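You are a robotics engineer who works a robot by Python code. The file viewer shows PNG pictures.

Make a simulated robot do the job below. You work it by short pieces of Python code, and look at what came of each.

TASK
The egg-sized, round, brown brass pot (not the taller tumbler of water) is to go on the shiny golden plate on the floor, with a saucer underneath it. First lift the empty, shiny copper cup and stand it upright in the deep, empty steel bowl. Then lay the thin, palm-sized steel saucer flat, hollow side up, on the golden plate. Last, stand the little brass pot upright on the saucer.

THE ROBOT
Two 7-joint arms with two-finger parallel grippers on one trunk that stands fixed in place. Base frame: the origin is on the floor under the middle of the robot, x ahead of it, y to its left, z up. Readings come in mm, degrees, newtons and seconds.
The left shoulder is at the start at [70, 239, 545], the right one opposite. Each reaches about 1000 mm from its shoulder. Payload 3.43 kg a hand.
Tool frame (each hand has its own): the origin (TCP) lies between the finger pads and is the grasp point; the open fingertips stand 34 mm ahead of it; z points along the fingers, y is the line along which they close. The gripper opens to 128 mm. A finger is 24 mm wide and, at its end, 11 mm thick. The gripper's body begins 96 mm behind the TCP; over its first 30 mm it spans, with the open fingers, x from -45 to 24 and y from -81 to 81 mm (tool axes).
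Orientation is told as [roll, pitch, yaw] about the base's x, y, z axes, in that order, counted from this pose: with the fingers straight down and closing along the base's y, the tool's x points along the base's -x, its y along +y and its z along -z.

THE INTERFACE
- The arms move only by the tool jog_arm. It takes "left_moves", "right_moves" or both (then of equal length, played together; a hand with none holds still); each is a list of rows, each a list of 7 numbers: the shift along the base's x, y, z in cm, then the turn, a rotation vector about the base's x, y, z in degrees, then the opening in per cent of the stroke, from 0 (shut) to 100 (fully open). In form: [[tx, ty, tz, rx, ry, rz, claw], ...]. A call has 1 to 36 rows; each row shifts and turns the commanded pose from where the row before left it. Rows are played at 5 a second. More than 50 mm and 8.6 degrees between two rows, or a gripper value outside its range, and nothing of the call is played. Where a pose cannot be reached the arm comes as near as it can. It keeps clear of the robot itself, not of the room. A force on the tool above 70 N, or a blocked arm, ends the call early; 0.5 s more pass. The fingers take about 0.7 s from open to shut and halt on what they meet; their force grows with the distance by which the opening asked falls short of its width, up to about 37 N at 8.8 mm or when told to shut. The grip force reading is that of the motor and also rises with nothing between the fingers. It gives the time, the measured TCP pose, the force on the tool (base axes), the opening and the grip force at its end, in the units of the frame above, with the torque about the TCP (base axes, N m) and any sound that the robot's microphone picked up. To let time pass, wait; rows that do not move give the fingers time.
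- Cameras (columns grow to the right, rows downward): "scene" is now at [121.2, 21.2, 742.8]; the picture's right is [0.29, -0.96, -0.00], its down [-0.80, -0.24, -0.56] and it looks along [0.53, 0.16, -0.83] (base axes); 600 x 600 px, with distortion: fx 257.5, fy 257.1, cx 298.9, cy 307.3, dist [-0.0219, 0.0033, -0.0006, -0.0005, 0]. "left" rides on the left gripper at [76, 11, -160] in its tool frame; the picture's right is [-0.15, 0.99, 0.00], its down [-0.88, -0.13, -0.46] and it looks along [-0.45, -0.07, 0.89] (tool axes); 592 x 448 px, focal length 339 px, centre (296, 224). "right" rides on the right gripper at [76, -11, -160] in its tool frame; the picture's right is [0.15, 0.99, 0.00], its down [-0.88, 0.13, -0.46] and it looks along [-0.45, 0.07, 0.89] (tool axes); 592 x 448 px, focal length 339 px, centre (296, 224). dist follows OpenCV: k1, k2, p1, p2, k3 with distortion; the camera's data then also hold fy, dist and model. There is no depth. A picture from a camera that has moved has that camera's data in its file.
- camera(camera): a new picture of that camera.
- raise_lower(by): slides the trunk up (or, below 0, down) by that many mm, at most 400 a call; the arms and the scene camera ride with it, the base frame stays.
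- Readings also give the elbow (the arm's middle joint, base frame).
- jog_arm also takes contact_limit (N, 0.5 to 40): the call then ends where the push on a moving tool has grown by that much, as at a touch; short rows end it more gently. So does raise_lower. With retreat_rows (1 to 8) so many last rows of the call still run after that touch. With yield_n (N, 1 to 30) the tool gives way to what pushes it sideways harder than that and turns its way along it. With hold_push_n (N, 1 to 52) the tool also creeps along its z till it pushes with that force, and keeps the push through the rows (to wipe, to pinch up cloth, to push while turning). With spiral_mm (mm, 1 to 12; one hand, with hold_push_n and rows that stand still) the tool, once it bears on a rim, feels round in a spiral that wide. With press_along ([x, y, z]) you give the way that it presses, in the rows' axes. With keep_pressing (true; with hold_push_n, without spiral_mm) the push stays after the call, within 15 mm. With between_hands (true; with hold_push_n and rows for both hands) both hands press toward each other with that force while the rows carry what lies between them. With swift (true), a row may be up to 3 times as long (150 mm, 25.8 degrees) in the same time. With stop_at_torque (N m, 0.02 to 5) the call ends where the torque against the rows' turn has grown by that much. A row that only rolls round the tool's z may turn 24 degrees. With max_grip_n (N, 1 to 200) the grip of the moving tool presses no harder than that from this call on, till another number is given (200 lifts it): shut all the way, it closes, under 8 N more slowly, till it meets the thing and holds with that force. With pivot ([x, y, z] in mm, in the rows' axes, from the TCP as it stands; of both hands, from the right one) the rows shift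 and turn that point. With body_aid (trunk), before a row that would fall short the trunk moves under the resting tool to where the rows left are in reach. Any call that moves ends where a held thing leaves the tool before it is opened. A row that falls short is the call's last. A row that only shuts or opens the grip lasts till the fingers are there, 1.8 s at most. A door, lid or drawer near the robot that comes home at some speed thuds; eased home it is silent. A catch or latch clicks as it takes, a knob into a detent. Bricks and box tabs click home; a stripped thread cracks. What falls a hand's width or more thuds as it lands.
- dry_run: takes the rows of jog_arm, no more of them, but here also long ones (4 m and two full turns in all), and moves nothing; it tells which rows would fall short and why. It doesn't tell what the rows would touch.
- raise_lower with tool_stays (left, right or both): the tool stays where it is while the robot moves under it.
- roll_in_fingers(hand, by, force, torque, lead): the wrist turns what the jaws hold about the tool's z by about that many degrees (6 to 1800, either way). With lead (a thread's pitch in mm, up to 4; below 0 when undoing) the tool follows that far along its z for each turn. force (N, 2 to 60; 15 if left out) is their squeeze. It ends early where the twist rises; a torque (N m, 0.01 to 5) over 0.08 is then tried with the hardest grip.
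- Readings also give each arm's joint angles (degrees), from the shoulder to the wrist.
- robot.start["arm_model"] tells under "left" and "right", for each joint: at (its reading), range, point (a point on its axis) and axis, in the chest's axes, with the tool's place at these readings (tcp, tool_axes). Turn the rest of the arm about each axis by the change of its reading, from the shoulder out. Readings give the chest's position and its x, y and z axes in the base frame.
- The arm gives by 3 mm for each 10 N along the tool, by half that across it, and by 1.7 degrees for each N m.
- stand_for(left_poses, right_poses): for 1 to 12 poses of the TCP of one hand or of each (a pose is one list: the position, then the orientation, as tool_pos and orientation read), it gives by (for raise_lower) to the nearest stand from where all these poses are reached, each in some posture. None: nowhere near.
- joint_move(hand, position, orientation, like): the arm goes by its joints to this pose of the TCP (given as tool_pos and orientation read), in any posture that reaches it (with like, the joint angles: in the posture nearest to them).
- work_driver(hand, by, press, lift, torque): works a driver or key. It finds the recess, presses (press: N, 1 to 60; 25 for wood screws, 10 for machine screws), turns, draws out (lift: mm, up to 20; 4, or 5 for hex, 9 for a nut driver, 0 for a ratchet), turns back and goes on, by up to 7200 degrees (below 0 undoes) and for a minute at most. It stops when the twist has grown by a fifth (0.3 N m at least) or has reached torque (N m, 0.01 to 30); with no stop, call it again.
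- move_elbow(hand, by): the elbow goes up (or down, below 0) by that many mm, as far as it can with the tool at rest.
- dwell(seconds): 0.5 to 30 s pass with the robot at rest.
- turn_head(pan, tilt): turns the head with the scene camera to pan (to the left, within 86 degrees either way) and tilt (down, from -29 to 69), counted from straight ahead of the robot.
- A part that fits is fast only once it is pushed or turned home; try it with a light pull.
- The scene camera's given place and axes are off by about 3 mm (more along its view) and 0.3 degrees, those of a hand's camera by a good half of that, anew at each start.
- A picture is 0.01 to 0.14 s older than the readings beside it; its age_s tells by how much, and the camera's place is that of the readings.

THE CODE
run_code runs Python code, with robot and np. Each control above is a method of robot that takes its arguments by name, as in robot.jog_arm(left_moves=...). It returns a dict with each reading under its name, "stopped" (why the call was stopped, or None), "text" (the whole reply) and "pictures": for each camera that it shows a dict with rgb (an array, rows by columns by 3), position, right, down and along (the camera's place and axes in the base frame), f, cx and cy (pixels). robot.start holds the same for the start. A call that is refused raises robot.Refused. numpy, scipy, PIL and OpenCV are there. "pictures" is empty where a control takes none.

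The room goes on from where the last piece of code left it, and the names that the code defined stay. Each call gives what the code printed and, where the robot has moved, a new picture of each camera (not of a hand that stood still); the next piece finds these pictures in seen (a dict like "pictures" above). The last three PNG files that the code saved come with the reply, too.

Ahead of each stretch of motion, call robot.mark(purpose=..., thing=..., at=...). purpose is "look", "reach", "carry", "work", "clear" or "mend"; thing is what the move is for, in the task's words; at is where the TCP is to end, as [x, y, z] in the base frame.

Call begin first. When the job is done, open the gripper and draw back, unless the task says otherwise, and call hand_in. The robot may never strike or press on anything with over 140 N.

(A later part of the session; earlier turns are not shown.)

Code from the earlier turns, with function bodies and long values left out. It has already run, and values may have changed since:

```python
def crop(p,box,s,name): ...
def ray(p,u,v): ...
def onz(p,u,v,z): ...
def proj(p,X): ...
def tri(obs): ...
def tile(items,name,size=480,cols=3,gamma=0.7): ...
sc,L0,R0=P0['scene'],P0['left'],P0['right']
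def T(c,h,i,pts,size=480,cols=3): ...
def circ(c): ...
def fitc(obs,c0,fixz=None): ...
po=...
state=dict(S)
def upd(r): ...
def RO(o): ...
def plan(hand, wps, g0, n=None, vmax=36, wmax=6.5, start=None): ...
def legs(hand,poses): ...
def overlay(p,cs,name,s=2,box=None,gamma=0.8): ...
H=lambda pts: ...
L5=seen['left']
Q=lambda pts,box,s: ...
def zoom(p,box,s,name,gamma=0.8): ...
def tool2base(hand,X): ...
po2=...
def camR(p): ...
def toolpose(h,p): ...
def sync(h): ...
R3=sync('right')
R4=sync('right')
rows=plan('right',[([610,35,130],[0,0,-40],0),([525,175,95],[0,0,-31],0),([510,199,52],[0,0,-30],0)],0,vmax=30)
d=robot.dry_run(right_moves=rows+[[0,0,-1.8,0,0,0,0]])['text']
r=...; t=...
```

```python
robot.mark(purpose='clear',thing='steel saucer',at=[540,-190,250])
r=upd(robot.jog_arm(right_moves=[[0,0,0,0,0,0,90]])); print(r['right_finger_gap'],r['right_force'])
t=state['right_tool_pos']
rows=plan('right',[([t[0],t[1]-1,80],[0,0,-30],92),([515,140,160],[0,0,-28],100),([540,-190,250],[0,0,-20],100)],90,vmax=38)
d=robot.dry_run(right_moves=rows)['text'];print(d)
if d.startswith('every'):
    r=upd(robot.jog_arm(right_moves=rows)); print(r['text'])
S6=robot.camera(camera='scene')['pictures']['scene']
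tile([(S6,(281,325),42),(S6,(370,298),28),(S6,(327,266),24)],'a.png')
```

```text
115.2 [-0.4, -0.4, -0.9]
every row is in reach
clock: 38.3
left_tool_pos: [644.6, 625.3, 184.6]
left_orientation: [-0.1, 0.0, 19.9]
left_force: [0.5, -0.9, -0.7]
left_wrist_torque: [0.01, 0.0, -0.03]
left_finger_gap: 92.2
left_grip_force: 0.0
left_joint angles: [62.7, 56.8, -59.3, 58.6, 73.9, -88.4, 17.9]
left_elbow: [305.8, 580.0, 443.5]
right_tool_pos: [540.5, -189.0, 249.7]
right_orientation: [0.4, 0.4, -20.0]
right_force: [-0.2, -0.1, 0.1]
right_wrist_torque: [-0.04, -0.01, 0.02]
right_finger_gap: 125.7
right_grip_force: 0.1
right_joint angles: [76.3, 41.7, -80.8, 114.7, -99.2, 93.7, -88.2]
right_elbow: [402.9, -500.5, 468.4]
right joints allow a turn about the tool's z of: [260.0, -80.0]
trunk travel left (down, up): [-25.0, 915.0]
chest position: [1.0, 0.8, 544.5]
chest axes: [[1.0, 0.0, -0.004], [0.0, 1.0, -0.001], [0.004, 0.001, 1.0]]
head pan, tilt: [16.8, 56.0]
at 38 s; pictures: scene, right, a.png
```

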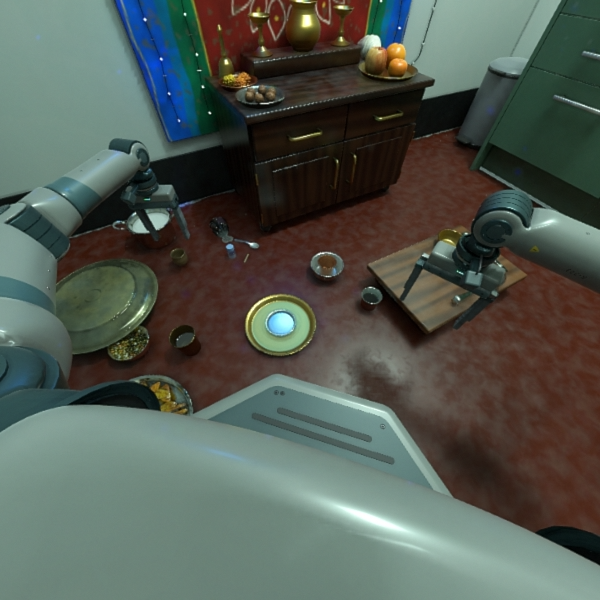

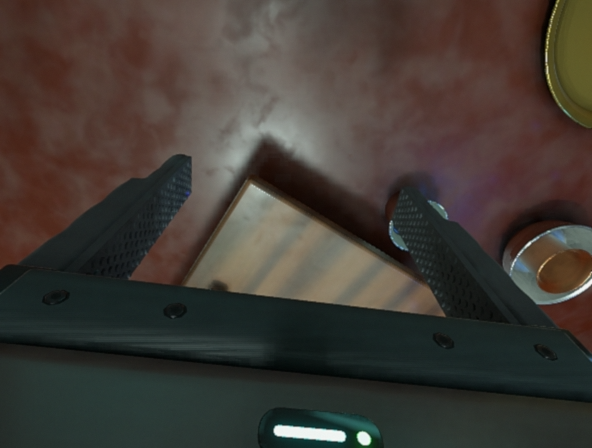

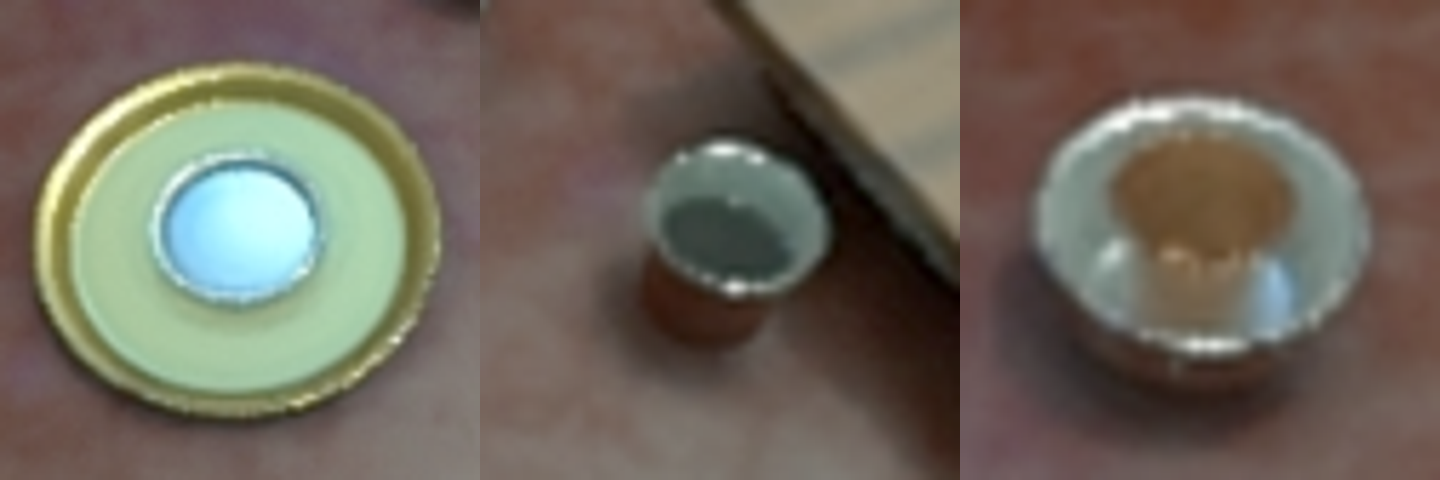

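```python
p=sync('left')
robot.mark(purpose='reach',thing='little brass pot',at=[663,663,46])
rows=plan('left',[([660,656,135],[0,0,23],70),([663,662.5,100],[0,0,25],68)],72,vmax=26)
d=robot.dry_run(left_moves=rows+[[0,0,-2.8,0,0,0,68]]*2)['text'];print(d)
if d.startswith('every'):
    r=upd(robot.jog_arm(left_moves=rows)); print(r['left_tool_pos'],r['left_orientation'],r['left_finger_gap'],r['stopped'])
L7=sync('left'); print(state['left_tool_pos'])
overlay(L7,[[664,662.8,47,27.3]],'a.png',s=6,box=(210,90,390,250),gamma=0.65)
```

```text
left hand would fall short: row 9 (row 9: the arm is stretched; short by 15.0 mm and 0.0 degrees; no clear posture reaches the last pose from here; it does with the tool turned by [28.0, -10.0, 0.0] degrees about the base axes; with body_aid the robot looks for a place from which the rows are in reach)
[642.88956237 625.67416846 183.17740072]
at 38 s; pictures: scene, a.png
```

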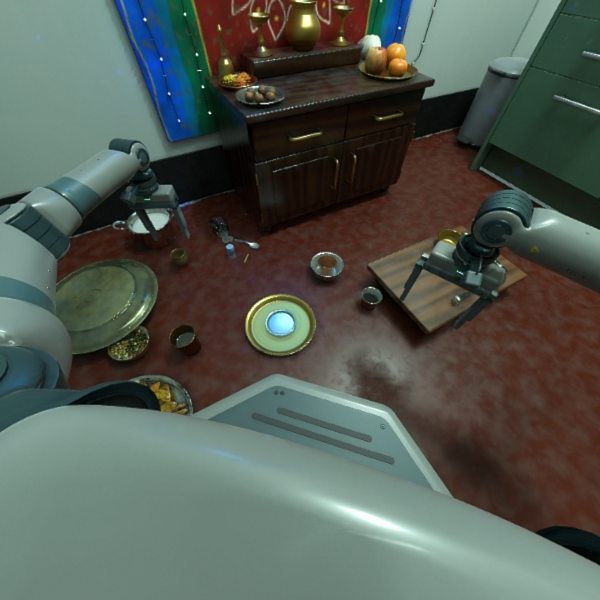

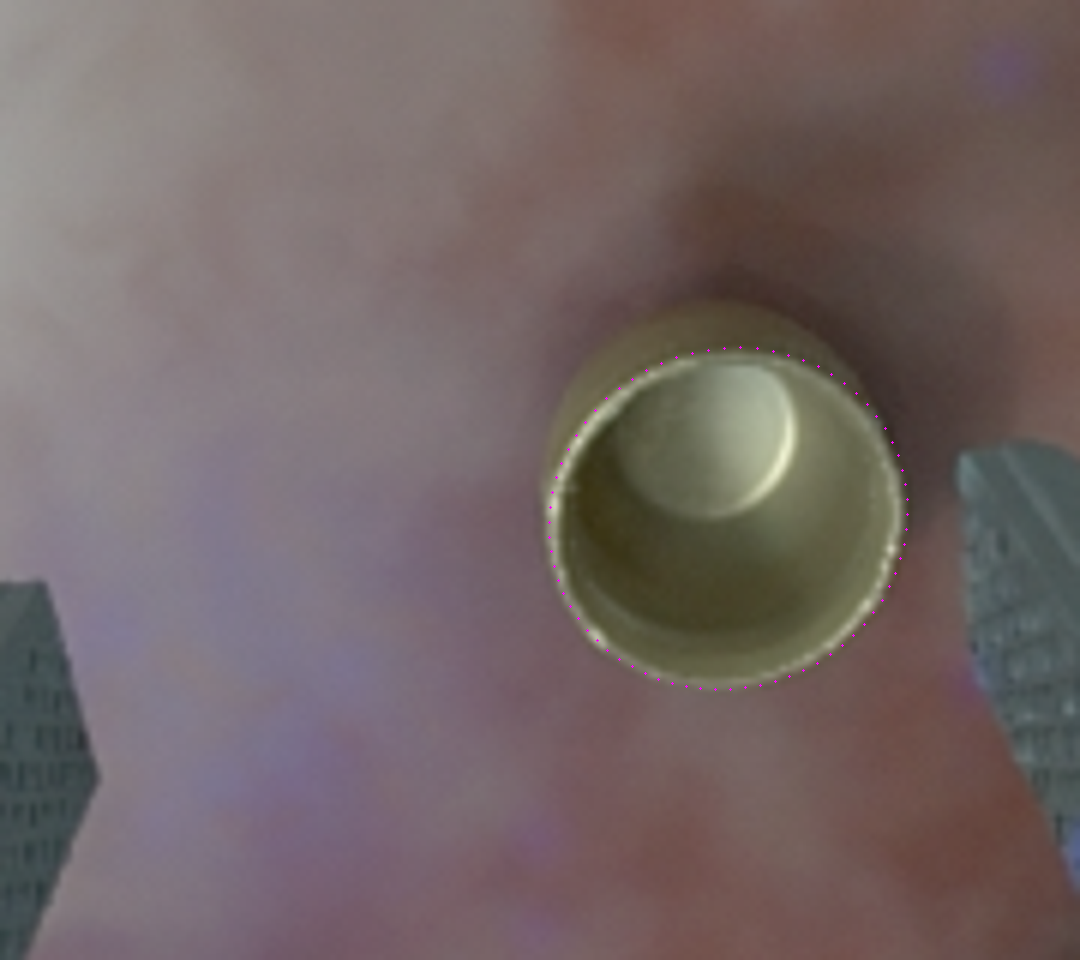

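```python
po3=po2+[(L7,Q([(547,510),(580,425),(650,368),(730,350),(830,378),(890,445),(906,520),(875,610),(805,668),(720,690),(630,667),(568,595)],(210,90),6))]
print(fitc(po3,[660,655,50,27]),fitc(po3[1:],[660,655,50,27]))
bel=[(L7,Q([(548,470),(570,390),(640,322),(715,299),(800,322),(858,380)],(210,90),6)),(L0,T((553,222),40,4,[(551,720),(580,650),(690,607),(575,785)]))]
print('belly',fitc(bel,[663,663,22,29]))
oP=[0,-10,35]; zt=RO(oP).apply([0,0,-1])
G=np.array([663.5,663,23])-zt*24; print(G,zt)
A=G+np.array([0,0,58])
rows=plan('left',[(A+[-4,-7,35],[0,-7,31],70),(A,oP,68)],72,vmax=26,wmax=4)
d=robot.dry_run(left_moves=rows+[[0,0,-3.1,0,0,0,68]]*2)['text'];print(d)
d2=robot.dry_run(left_moves=legs('left',[(G,oP),(G+[0,0,120],oP),([507,199,150],[0,-10,5]),([507,199,45],[0,-10,5])]))['text'];print(d2)
if d.startswith('every') and d2.startswith('every'):
    r=upd(robot.jog_arm(left_moves=rows)); print(r['left_tool_pos'],r['left_orientation'],r['left_finger_gap'],r['stopped'])
    L8=sync('left'); print(state['left_tool_pos'])
    overlay(L8,[[664,662.8,47,27.3]],'a.png',s=6,box=(210,60,390,220),gamma=0.65)
```

```text
(array([664.1, 662.6,  47.4,  27.2]), np.float64(0.88)) (array([664.4, 662.8,  46.5,  27.3]), np.float64(0.78))
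belly (array([666.5, 664.2,   7.6,  27.6]), np.float64(0.52))
[660.08613777 660.60958793  46.63538607] [ 0.14224426  0.0996005  -0.98480775]
every row is in reach
every row is in reach
[659.7, 660.9, 106.8] [0.0, -9.9, 34.7] 87.1 None
[660.11505496 660.50987597 105.93662677]
at 41 s; pictures: scene, left, a.png
```

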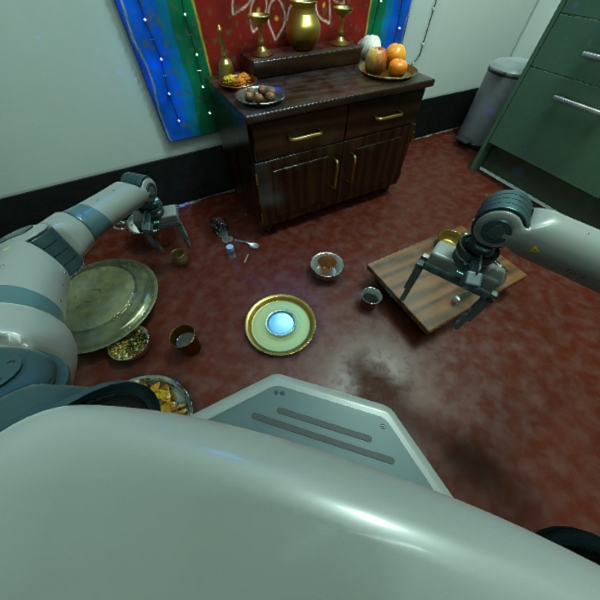

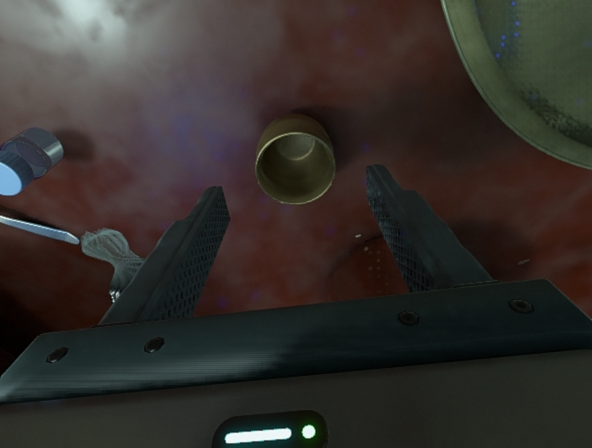

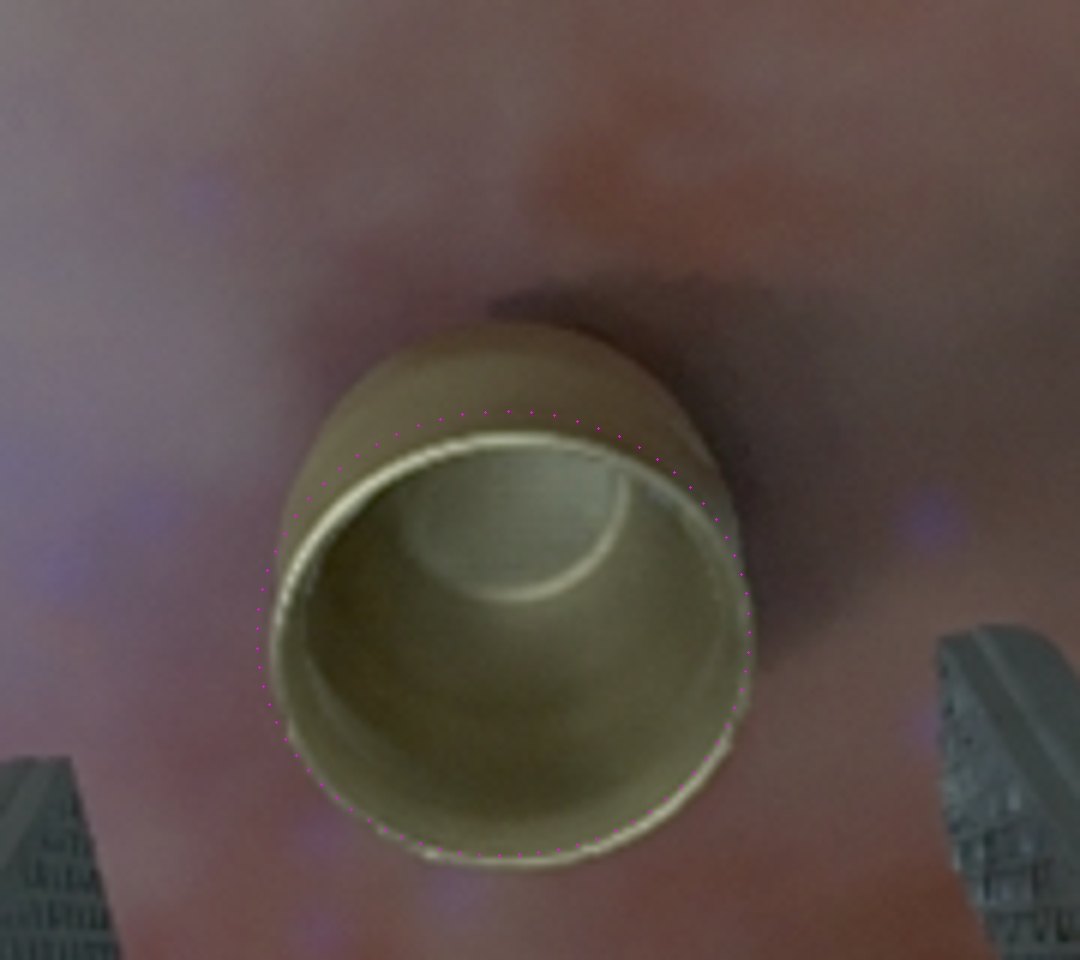

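```python
po4=po3+[(L8,Q([(270,655),(305,540),(400,457),(515,430),(630,458),(720,535),(754,645),(725,760),(640,838),(520,868),(395,842),(300,765)],(210,60),6))]
c,e=fitc(po4[1:],[660,655,50,27]);print(c,e,fitc(po4[3:],[660,655,50,27]))
print('floor',fitc([(L8,Q([(405,515),(440,575),(515,603),(590,575),(630,500)],(210,60),6))],[660,660,2,15],fixz=2))
G=np.array([c[0],c[1],23])-zt*23.5; print(G)
if np.hypot(c[0]-663.5,c[1]-663)<4:
    rows=plan('left',[(G,oP,64)],68,vmax=20)
    r=upd(robot.jog_arm(left_moves=rows)); print(r['left_tool_pos'],r['left_orientation'],r['left_force'],r['stopped'])
    if r['stopped'] is None:
        r=upd(robot.jog_arm(left_moves=[[0,0,0,0,0,0,0]],max_grip_n=15)); print(r['text'])
    L9=sync('left'); print(state['left_tool_pos'])
    overlay(L9,[c],'a.png',s=5,box=(190,100,410,290),gamma=0.65)
```

```text
[664.7 663.5  47.1  27.2] 1.15 (array([659.9, 661.1,  59.2,  25.7]), np.float64(0.68))
floor (array([664.5, 665.8,   2. ,  14.7]), np.float64(0.08))
[661.3572599  661.15938818  46.1429822 ]
[661.2, 662.3, 45.1] [0.2, -10.1, 35.2] [-0.1, 0.6, 0.0] None
clock: 44.6
left_tool_pos: [661.2, 661.9, 44.9]
left_orientation: [-0.1, -9.9, 35.3]
left_force: [0.3, -0.5, 0.1]
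left_mean force: [-0.04, -0.24, 0.24]
left_wrist_torque: [0.01, -0.02, 0.0]
left_finger_gap: 52.3
left_grip_force: 14.4
left_joint angles: [52.1, 50.0, -56.8, 44.7, 67.1, -66.1, 26.8]
left_elbow: [315.5, 549.6, 376.5]
right_tool_pos: [540.2, -189.1, 249.6]
right_orientation: [0.3, 0.2, -20.0]
right_force: [0.4, -0.4, -0.1]
right_mean force: [-0.1, 0.11, 0.03]
right_wrist_torque: [0.02, 0.01, 0.0]
right_finger_gap: 125.7
right_grip_force: 0.1
right_joint angles: [76.3, 41.7, -80.9, 114.7, -99.3, 93.8, -88.1]
right_elbow: [402.9, -500.5, 468.4]
left joints allow a turn about the tool's z of: [200.0, -150.0]
trunk travel left (down, up): [-25.0, 915.0]
chest position: [1.0, 0.8, 544.5]
chest axes: [[1.0, 0.0, -0.0041], [0.0, 1.0, -0.001], [0.0041, 0.001, 1.0]]
head pan, tilt: [16.8, 56.0]
[661.44048216 660.10452052  46.25492962]
at 45 s; pictures: scene, left, a.png
```

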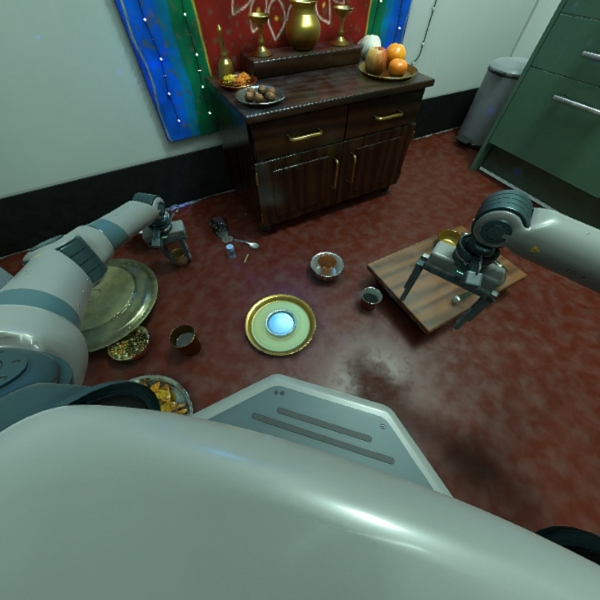

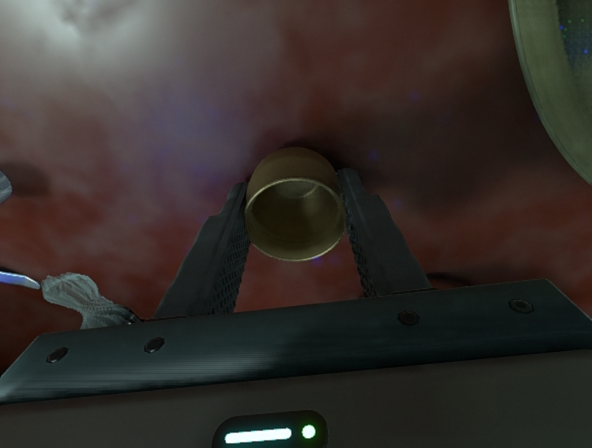

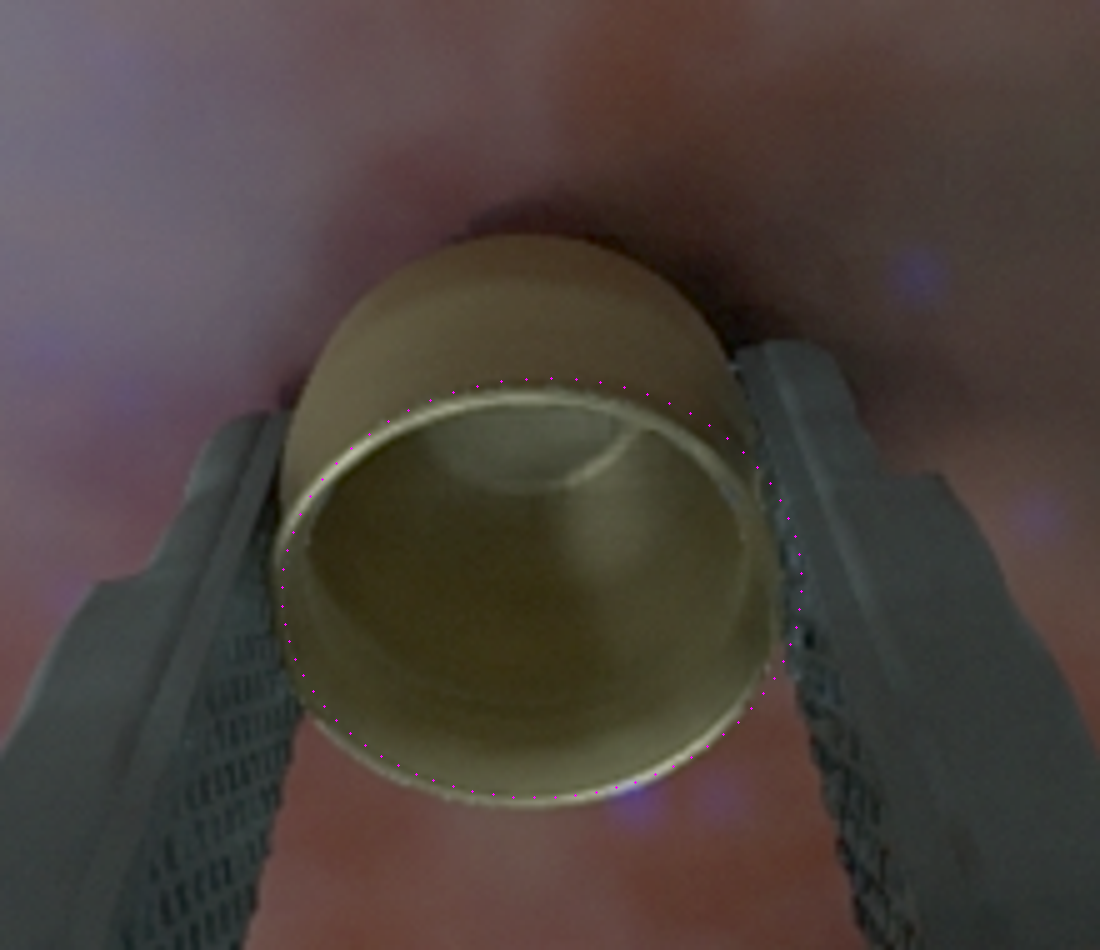

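```python
robot.mark(purpose='carry',thing='little brass pot',at=[507,197,49])
t=np.array(state['left_tool_pos'],float)
oE=[0,-10,5]
rows=plan('left',[(t+[-3,-6,45],oP,0),([615,540,150],[0,-10,28],0),([535,280,145],[0,-10,10],0),([507,197.5,85],oE,0)],0,vmax=34)
d=robot.dry_run(left_moves=rows+[[0,0,-4,0,0,0,0]])['text'];print(d)
if d.startswith('every'):
    r=upd(robot.jog_arm(left_moves=rows)); print(r['text'])
    L10=sync('left'); print(state['left_tool_pos'])
    overlay(L10,[[511.3,197.5,12.5,50.5]],'a.png',s=4,box=(160,50,440,290),gamma=0.8)
```

```text
every row is in reach
clock: 47.0
left_tool_pos: [601.8, 503.9, 150.1]
left_orientation: [0.2, -10.6, 25.3]
left_force: [0.2, 0.1, 0.3]
left_wrist_torque: [-0.05, 0.01, -0.01]
left_finger_gap: 28.3
left_grip_force: 0.1
left_joint angles: [50.7, 63.0, -59.4, 94.1, 64.1, -79.6, 53.5]
left_elbow: [250.6, 609.6, 420.4]
right_tool_pos: [540.2, -189.0, 249.6]
right_orientation: [0.3, 0.2, -20.0]
right_force: [0.6, 0.2, 0.8]
right_wrist_torque: [-0.02, 0.02, -0.02]
right_finger_gap: 125.7
right_grip_force: 0.1
right_joint angles: [76.4, 41.7, -80.9, 114.7, -99.2, 93.8, -88.1]
right_elbow: [402.9, -500.5, 468.4]
left joints allow a turn about the tool's z of: [230.0, -120.0]
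trunk travel left (down, up): [-24.0, 916.0]
chest position: [2.3, -0.2, 544.2]
chest axes: [[1.0, 0.0001, -0.0038], [-0.0001, 1.0, -0.0009], [0.0038, 0.0009, 1.0]]
head pan, tilt: [16.8, 56.0]
stopped in row 11 (left hand): the held thing left the tool; the commanded pose is now the measured one
[602.53730894 504.18228352 150.40119348]
at 47 s; pictures: scene, left, a.png
```

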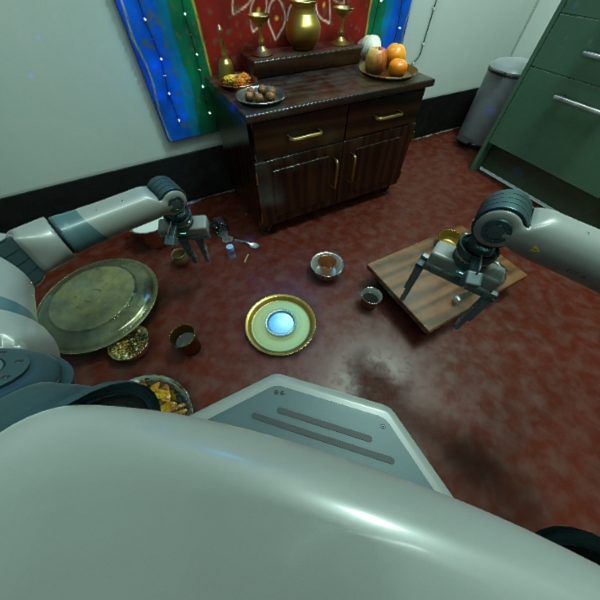

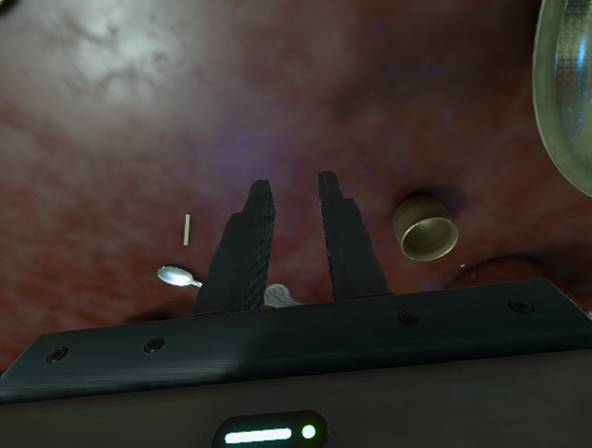

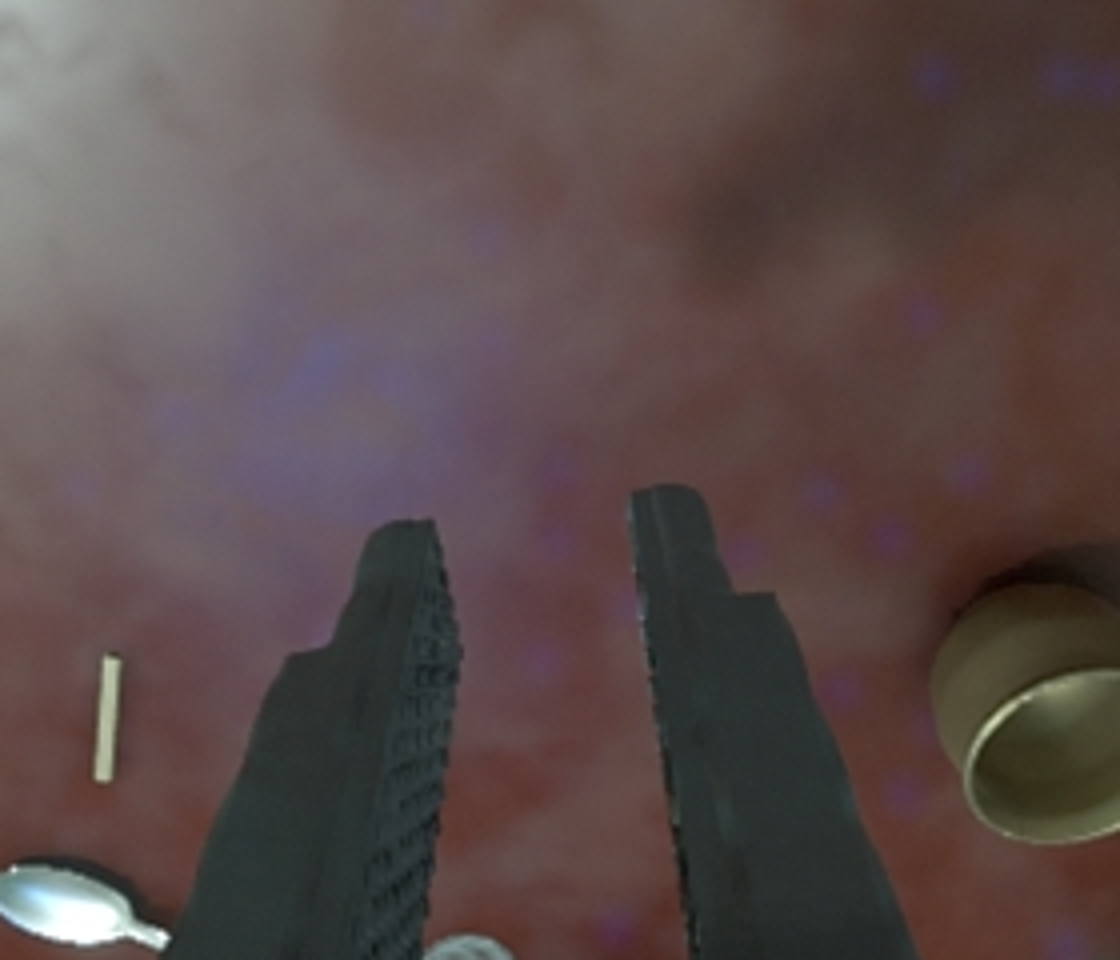

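```python
S7=robot.camera(camera='scene')['pictures']['scene']
tile([(L10,(425,227),48),(S7,(180,257),20),(S6,(180,257),20)],'a.png',size=600,gamma=0.6)
overlay(L10,[[664,663,47,27.2],[660,661,59,25.7]],'b.png',s=10,box=(380,180,475,275),gamma=0.6)
for q in (L5,L7,L8,L9,L10): print(q['position'],q['age_s'])
print(np.cumsum(np.array(rows)[:11,:3],axis=0))
```

```text
[567.5 612.  344.1] 0.128
[568.8 611.4 342.2] 0.12
[570.8 612.5 249.8] 0.098
[572.2 611.6 190. ] 0.102
[505.3 470.  293.1] 0.098
[[-1.6000e-02 -2.8000e-02  9.5600e-01]
 [-1.4500e-01 -2.8200e-01  3.1440e+00]
 [-4.9300e-01 -1.0320e+00  5.3710e+00]
 [-1.2670e+00 -2.9480e+00  7.2290e+00]
 [-2.3480e+00 -5.7450e+00  8.8150e+00]
 [-3.5280e+00 -8.8960e+00  9.9300e+00]
 [-4.5980e+00 -1.1873e+01  1.0375e+01]
 [-5.5230e+00 -1.4618e+01  1.0372e+01]
 [-6.4400e+00 -1.7487e+01  1.0358e+01]
 [-7.3480e+00 -2.0441e+01  1.0332e+01]
 [-8.2470e+00 -2.3442e+01  1.0294e+01]]
at 48 s; pictures: a.png, b.png
```

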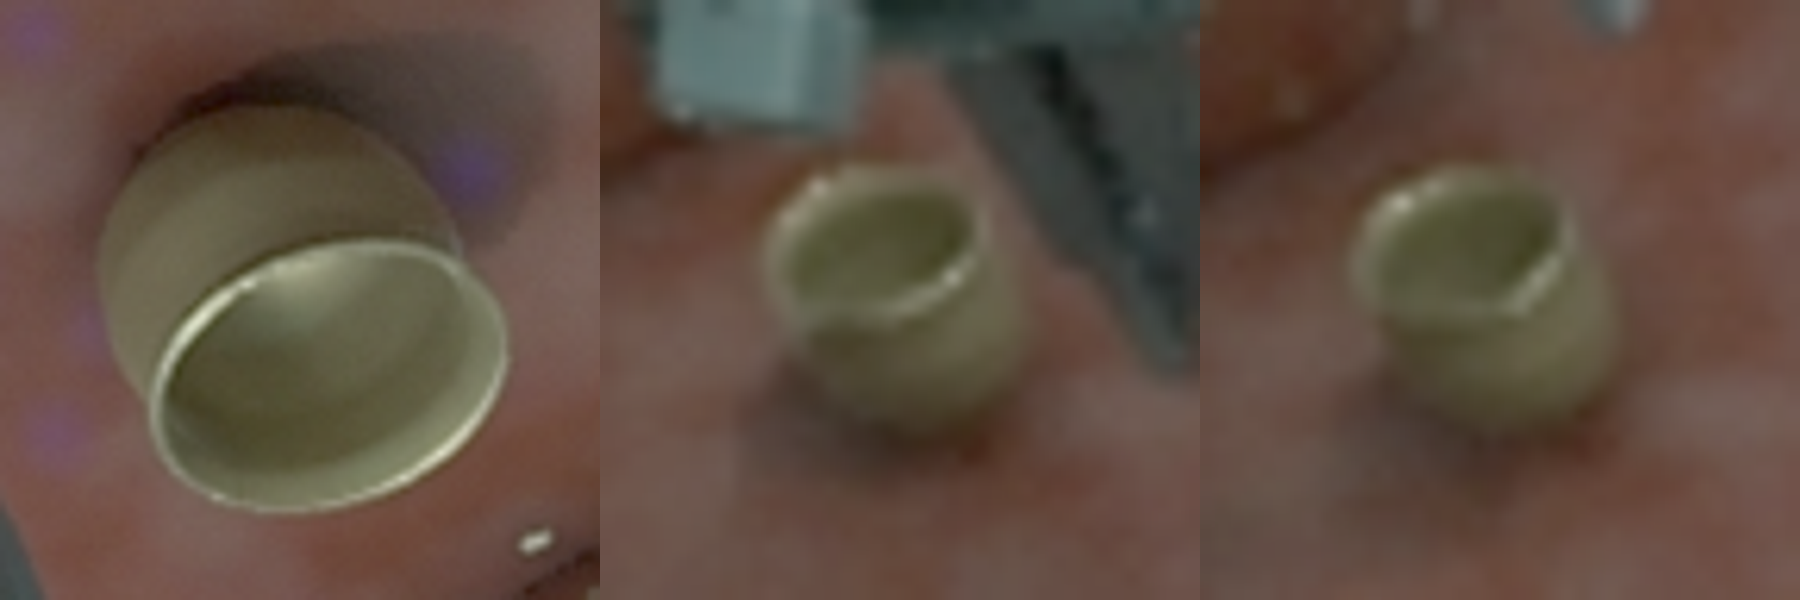

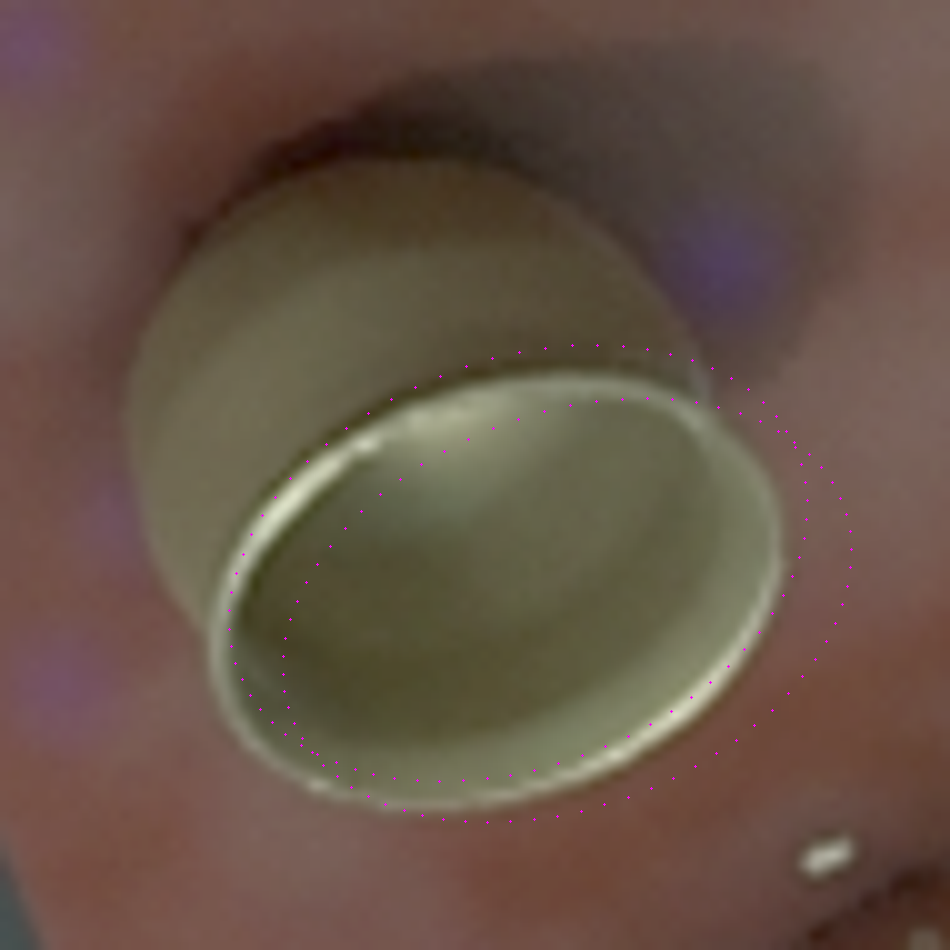

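```python
import matplotlib; matplotlib.use('Agg'); import matplotlib.pyplot as plt
rim10=Q([(210,650),(245,535),(340,440),(450,392),(570,370),(690,392),(760,460),(785,550),(745,665),(640,755),(530,800),(420,812),(300,785),(230,722)],(380,180),10)
sil10=Q([(205,630),(160,565),(133,490),(127,420),(140,345),(185,265),(250,200),(330,163),(410,155),(500,175),(580,225),(650,295),(700,365)],(380,180),10)
rim9=Q([(274,580),(305,495),(400,418),(525,389),(650,410),(745,485),(782,590),(750,715),(660,782),(540,809),(410,785),(310,715)],(190,100),5)
sil9=Q([(280,490),(290,430),(320,355),(375,290),(450,245),(530,233),(610,250),(680,300),(730,370),(757,450)],(190,100),5)
sil8=Q([(280,545),(305,470),(350,395),(420,342),(510,321),(600,340),(670,395),(720,470),(740,530)],(210,60),6)
sil0=T((553,222),40,4,[(640,838),(590,800),(558,760),(551,715),(580,650),(630,618),(690,607),(760,625),(815,665)])
fig,ax=plt.subplots(1,4,figsize=(16,7))
zz=np.linspace(0,55,111)
for a,(p,rim,sil) in zip(ax,[(L10,rim10,sil10),(L9,rim9,sil9),(L8,po4[-1][1],sil8),(L0,po[1][1],sil0)]):
    c,e=fitc([(p,rim)],[662,662,50,27],fixz=50); print(c,e)
    for u,v in sil:
        a.plot([np.linalg.norm(onz(p,u,v,z)[:2]-c[:2]) for z in zz],zz,lw=0.8)
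    a.set_xlim(10,40);a.set_aspect('equal');a.grid()
plt.tight_layout();plt.savefig('a.png',dpi=80)
t9,R9=toolpose('left',L9); c9,_=fitc([(L9,rim9)],[662,662,50,27],fixz=50)
for z in (12,20,28,50): print(z,(R9.T@(np.r_[c9[:2],z]-t9)).round(1))
print((proj(L9,t9+np.array([[12,26,34],[-12,26,34],[12,-26,34],[-12,-26,34]])@R9.T)-[190,100])*5)
```

```text
Traceback (most recent call last):
  File "code25", line 2, in <module>
    import matplotlib; matplotlib.use('Agg'); import matplotlib.pyplot as plt
    ^^^^^^^^^^^^^^^^^
ModuleNotFoundError: No module named 'matplotlib'
at 48 s; pictures: none, as the robot has not moved
```

```python
rim10=Q([(210,650),(245,535),(340,440),(450,392),(570,370),(690,392),(760,460),(785,550),(745,665),(640,755),(530,800),(420,812),(300,785),(230,722)],(380,180),10)
sil10=Q([(205,630),(160,565),(133,490),(127,420),(140,345),(185,265),(250,200),(330,163),(410,155),(500,175),(580,225),(650,295),(700,365)],(380,180),10)
rim9=Q([(274,580),(305,495),(400,418),(525,389),(650,410),(745,485),(782,590),(750,715),(660,782),(540,809),(410,785),(310,715)],(190,100),5)
sil9=Q([(280,490),(290,430),(320,355),(375,290),(450,245),(530,233),(610,250),(680,300),(730,370),(757,450)],(190,100),5)
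sil8=Q([(280,545),(305,470),(350,395),(420,342),(510,321),(600,340),(670,395),(720,470),(740,530)],(210,60),6)
sil0=T((553,222),40,4,[(640,838),(590,800),(558,760),(551,715),(580,650),(630,618),(690,607),(760,625),(815,665)])
zz=np.arange(0,52,4.);print(zz)
np.set_printoptions(linewidth=200,suppress=True)
for (p,rim,sil) in [(L10,rim10,sil10),(L9,rim9,sil9),(L8,po4[-1][1],sil8),(L0,po[1][1],sil0)]:
    c,e=fitc([(p,rim)],[662,662,50,27],fixz=50); print(c,e)
    print(np.min([[np.linalg.norm(onz(p,u,v,z)[:2]-c[:2]) for z in zz] for u,v in sil],axis=0).round(1))
t9,R9=toolpose('left',L9); c9,_=fitc([(L9,rim9)],[662,662,50,27],fixz=50)
for z in (12,20,28,50): print(z,(R9.T@(np.r_[c9[:2],z]-t9)).round(1))
print((proj(L9,t9+np.array([[12,26,34],[-12,26,34],[12,-26,34],[-12,-26,34]])@R9.T)-[190,100])*5)
```

```text
[ 0.  4.  8. 12. 16. 20. 24. 28. 32. 36. 40. 44. 48.]
[665.8 660.7  50.   27.3] 0.38
[17.8 20.5 23.1 24.8 25.4 26.5 26.5 26.9 26.8 26.  25.7 26.1 27. ]
[664.7 661.9  50.   26.8] 0.65
[20.3 22.  23.8 25.  26.1 26.5 27.  26.8 26.8 27.  27.5 28.1 28.8]
[664.  663.9  50.   26.8] 0.28
[21.1 22.5 23.7 25.  25.8 26.2 26.6 27.1 27.2 27.3 27.5 27.9 28.4]
[664.  659.3  50.   27.2] 0.4
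[17.2 20.4 22.8 24.8 26.2 26.3 26.5 26.8 25.8 25.3 25.5 26.3 27.6]
12 [ 2.2 -0.4 34.4]
20 [ 0.9 -0.4 26.5]
28 [-0.5 -0.4 18.6]
50 [-4.3 -0.4 -3.1]
[[731.99231115 323.5728658 ]
 [750.17203843 509.33744834]
 [298.38829592 385.52160792]
 [338.27554083 565.03248525]]
at 48 s; pictures: none, as the robot has not moved
```

```python
G=np.array([665.2,661.2,23])-zt*23.5; print(G)
robot.mark(purpose='mend',thing='little brass pot',at=[float(x) for x in G.round()])
rows=plan('left',[(G+[-12,-30,90],[0,-10,33],68),(G+[0,0,48],oP,68),(G,oP,66)],30,vmax=28)
d=robot.dry_run(left_moves=rows)['text'];print(d); print(np.cumsum(np.array(rows)[:,:3],axis=0)*10+state['left_tool_pos'])
if d.startswith('every'):
    r=upd(robot.jog_arm(left_moves=rows)); print(r['left_tool_pos'],r['left_orientation'],r['left_force'],r['left_finger_gap'],r['stopped'])
    L11=sync('left'); print(state['left_tool_pos'])
    overlay(L11,[[665.2,661.2,50,27]],'a.png',s=5,box=(190,100,410,290),gamma=0.65)
```

```text
[661.8572599  658.85938818  46.1429822 ]
every row is in reach
[[605.55730894 512.28228352 150.36119348]
 [612.60730894 531.16228352 149.95119348]
 [622.27730894 556.92228352 148.54119348]
 [631.13730894 580.33228352 146.17119348]
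 [639.20730894 601.45228352 142.85119348]
 [646.51730894 620.34228352 138.59119348]
 [653.47730894 638.00228352 130.72119348]
 [660.14730894 654.62228352 109.46119348]
 [661.85730894 658.85228352  86.28119348]
 [661.85730894 658.85228352  65.35119348]
 [661.85730894 658.85228352  51.50119348]
 [661.85730894 658.85228352  46.14119348]]
[663.3, 659.4, 46.4] [0.0, -10.1, 35.0] [-0.5, -0.1, 0.4] 84.1 None
[661.78614676 661.07487582  46.20456129]
at 51 s; pictures: scene, left, a.png
```

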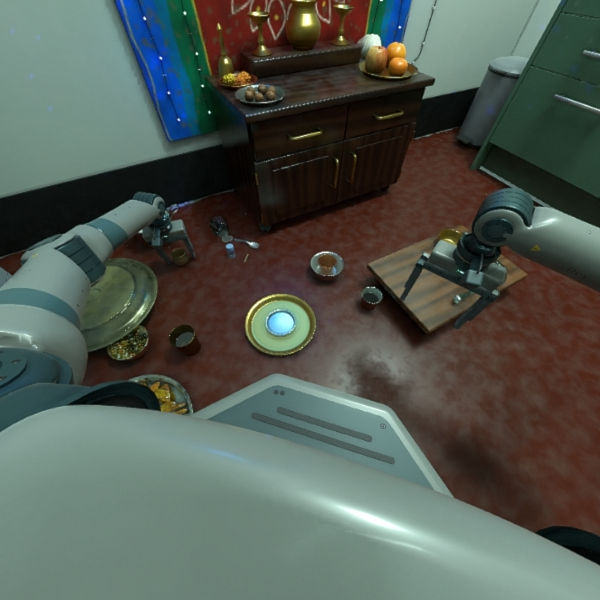

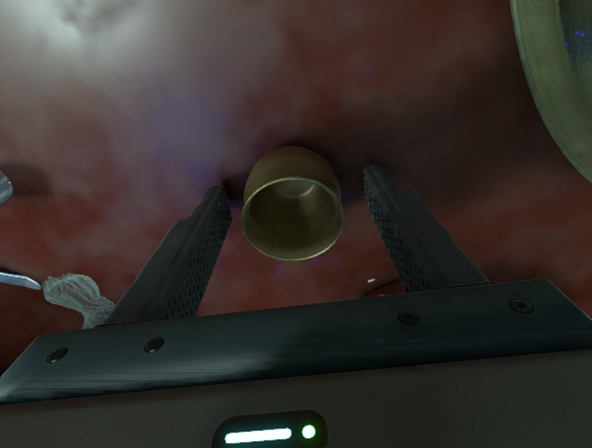

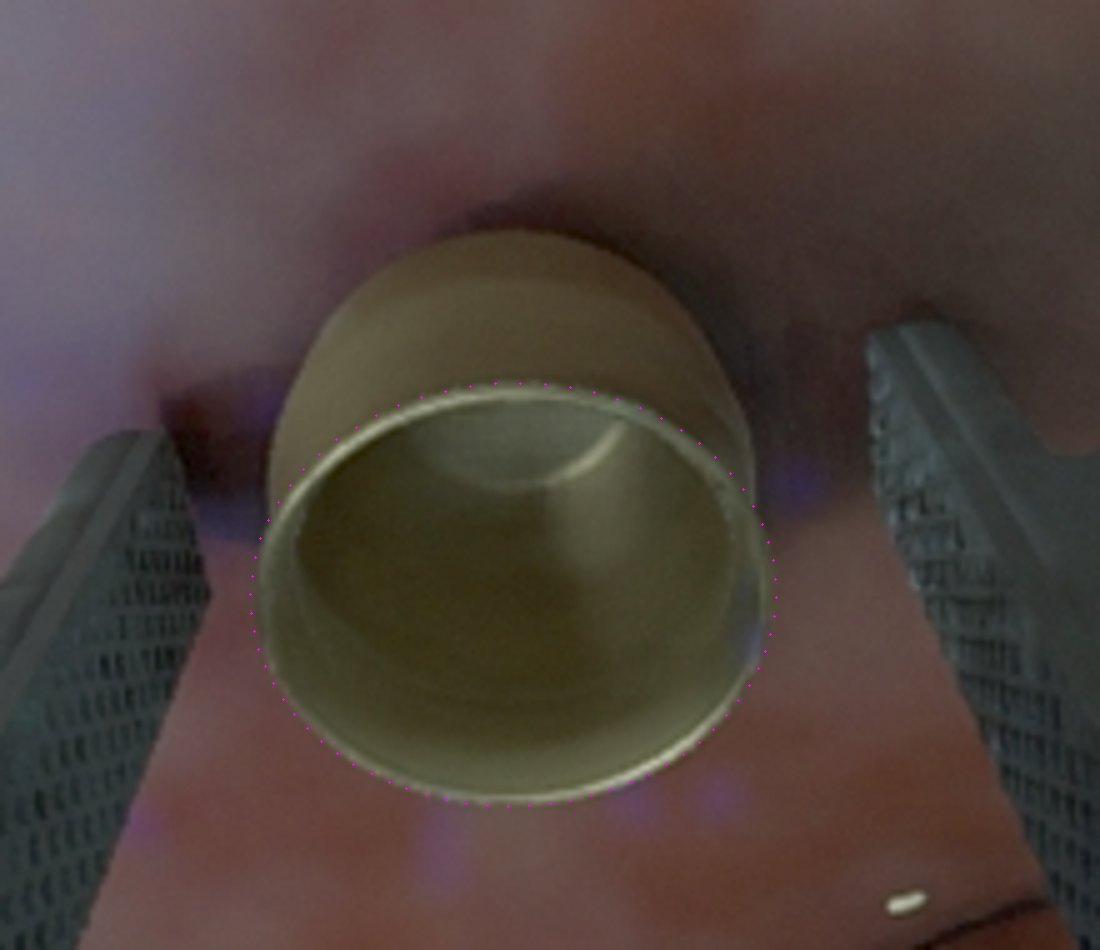

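```python
r=upd(robot.jog_arm(left_moves=[[0,0,0,0,0,0,0]]*3,max_grip_n=35)); print(r['left_tool_pos'],r['left_finger_gap'],r['left_grip_force'],r.get('left_mean force'))
L12=sync('left')
r=upd(robot.jog_arm(left_moves=[[0,0,0.2,0,0,0,0],[0,0,0.4,0,0,0,0],[0,0,0.5,0,0,0,0],[0,0,0.4,0,0,0,0]]+[[0,0,0,0,0,0,0]]*3)); print(r['text'])
L13=sync('left')
tile([(L12,(296,205),80),(L13,(296,205),80)],'a.png',size=640,cols=2,gamma=0.65)
```

```text
[663.0, 659.1, 45.9] 51.6 37.7 [0.02, 0.16, -0.03]
clock: 53.8
left_tool_pos: [662.7, 659.0, 60.0]
left_orientation: [0.1, -10.2, 35.1]
left_force: [-0.9, -0.5, -0.6]
left_mean force: [-0.21, 0.28, -0.93]
left_wrist_torque: [0.01, -0.01, 0.0]
left_finger_gap: 51.6
left_grip_force: 37.3
left_joint angles: [52.8, 51.7, -57.3, 48.0, 67.1, -67.6, 28.6]
left_elbow: [310.6, 558.1, 380.0]
right_tool_pos: [540.2, -189.1, 249.7]
right_orientation: [0.3, 0.2, -20.0]
right_force: [-0.4, -0.1, 0.4]
right_mean force: [0.19, -0.01, -0.25]
right_wrist_torque: [-0.01, 0.0, -0.03]
right_finger_gap: 125.7
right_grip_force: 0.0
right_joint angles: [76.5, 41.7, -80.8, 114.8, -99.0, 93.9, -88.0]
right_elbow: [402.2, -500.2, 466.7]
left joints allow a turn about the tool's z of: [200.0, -150.0]
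trunk travel left (down, up): [-24.0, 916.0]
chest position: [2.9, 0.1, 541.4]
chest axes: [[1.0, 0.0, -0.0041], [0.0, 1.0, -0.0011], [0.0041, 0.0011, 1.0]]
head pan, tilt: [16.8, 56.0]
at 54 s; pictures: scene, left, a.png
```

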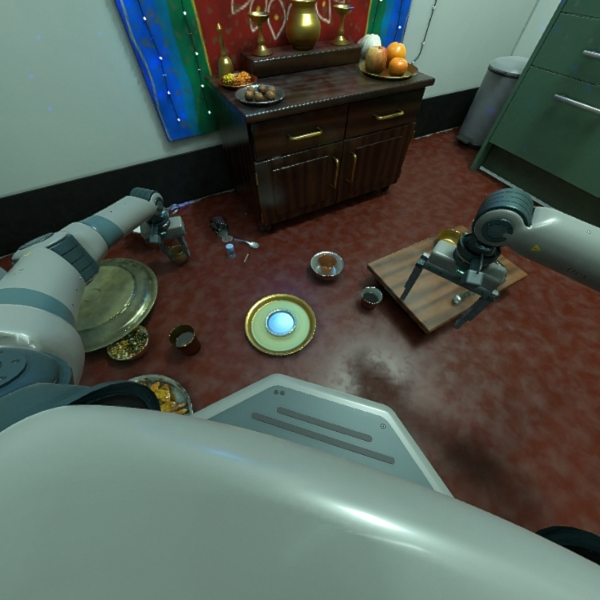

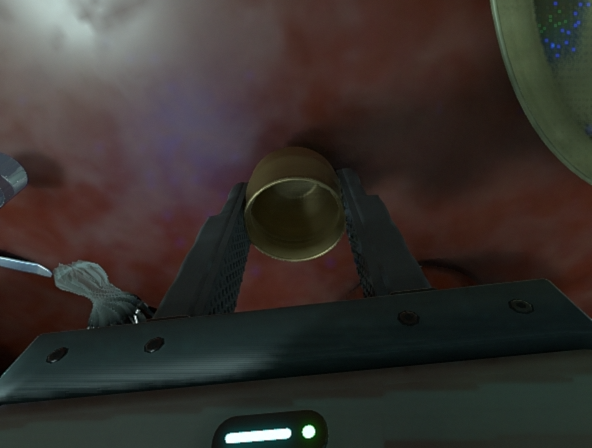

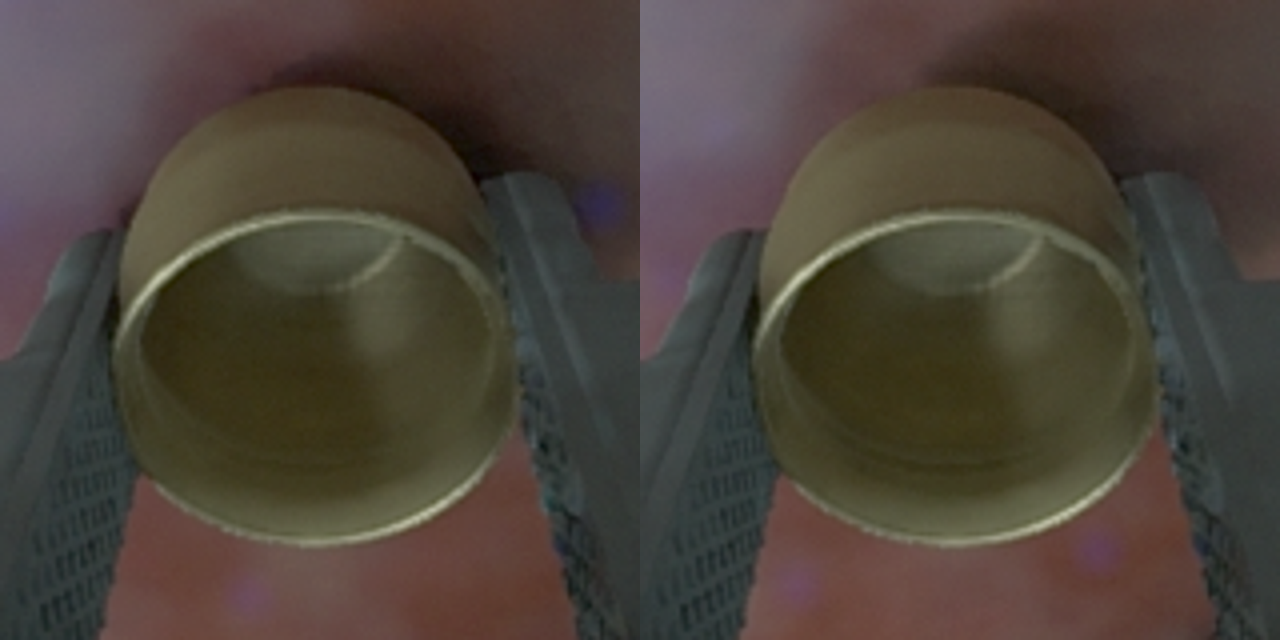

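```python
robot.mark(purpose='carry',thing='little brass pot',at=[507,197,49])
rows=plan('left',[([640,600,82],[0,-10,32],0),([575,400,88],[0,-10,18],0),([507,197.5,78],oE,0)],0,vmax=26)
d=robot.dry_run(left_moves=rows+[[0,0,-3.4,0,0,0,0]])['text'];print(len(rows),d)
if d.startswith('every'):
    r=upd(robot.jog_arm(left_moves=rows)); print(r['text'])
    L14=sync('left'); print(state['left_tool_pos'])
    overlay(L14,[[511.3,197.5,12.5,50.5]],'a.png',s=4,box=(160,50,440,290),gamma=0.8)
```

```text
24 every row is in reach
clock: 59.5
left_tool_pos: [507.2, 195.1, 79.2]
left_orientation: [0.2, -10.2, 5.0]
left_force: [-1.1, -0.3, -0.4]
left_wrist_torque: [-0.02, -0.01, 0.01]
left_finger_gap: 51.6
left_grip_force: 36.7
left_joint angles: [45.4, 41.0, -70.6, 117.3, 45.8, -91.2, 73.9]
left_elbow: [320.6, 497.3, 311.1]
right_tool_pos: [540.2, -189.4, 249.5]
right_orientation: [0.3, 0.3, -20.0]
right_force: [-0.4, 0.5, -0.6]
right_wrist_torque: [-0.02, 0.0, -0.01]
right_finger_gap: 125.7
right_grip_force: 0.0
right_joint angles: [76.4, 41.7, -80.8, 114.8, -99.1, 93.9, -88.0]
right_elbow: [402.2, -500.2, 466.7]
left joints allow a turn about the tool's z of: [280.0, -130.0]
trunk travel left (down, up): [-24.0, 916.0]
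chest position: [2.7, 0.1, 542.4]
chest axes: [[1.0, 0.0, -0.0038], [0.0, 1.0, 0.0], [0.0038, 0.0, 1.0]]
head pan, tilt: [16.8, 56.0]
[506.84379577 196.1320591   79.95683831]
at 60 s; pictures: scene, left, a.png
```

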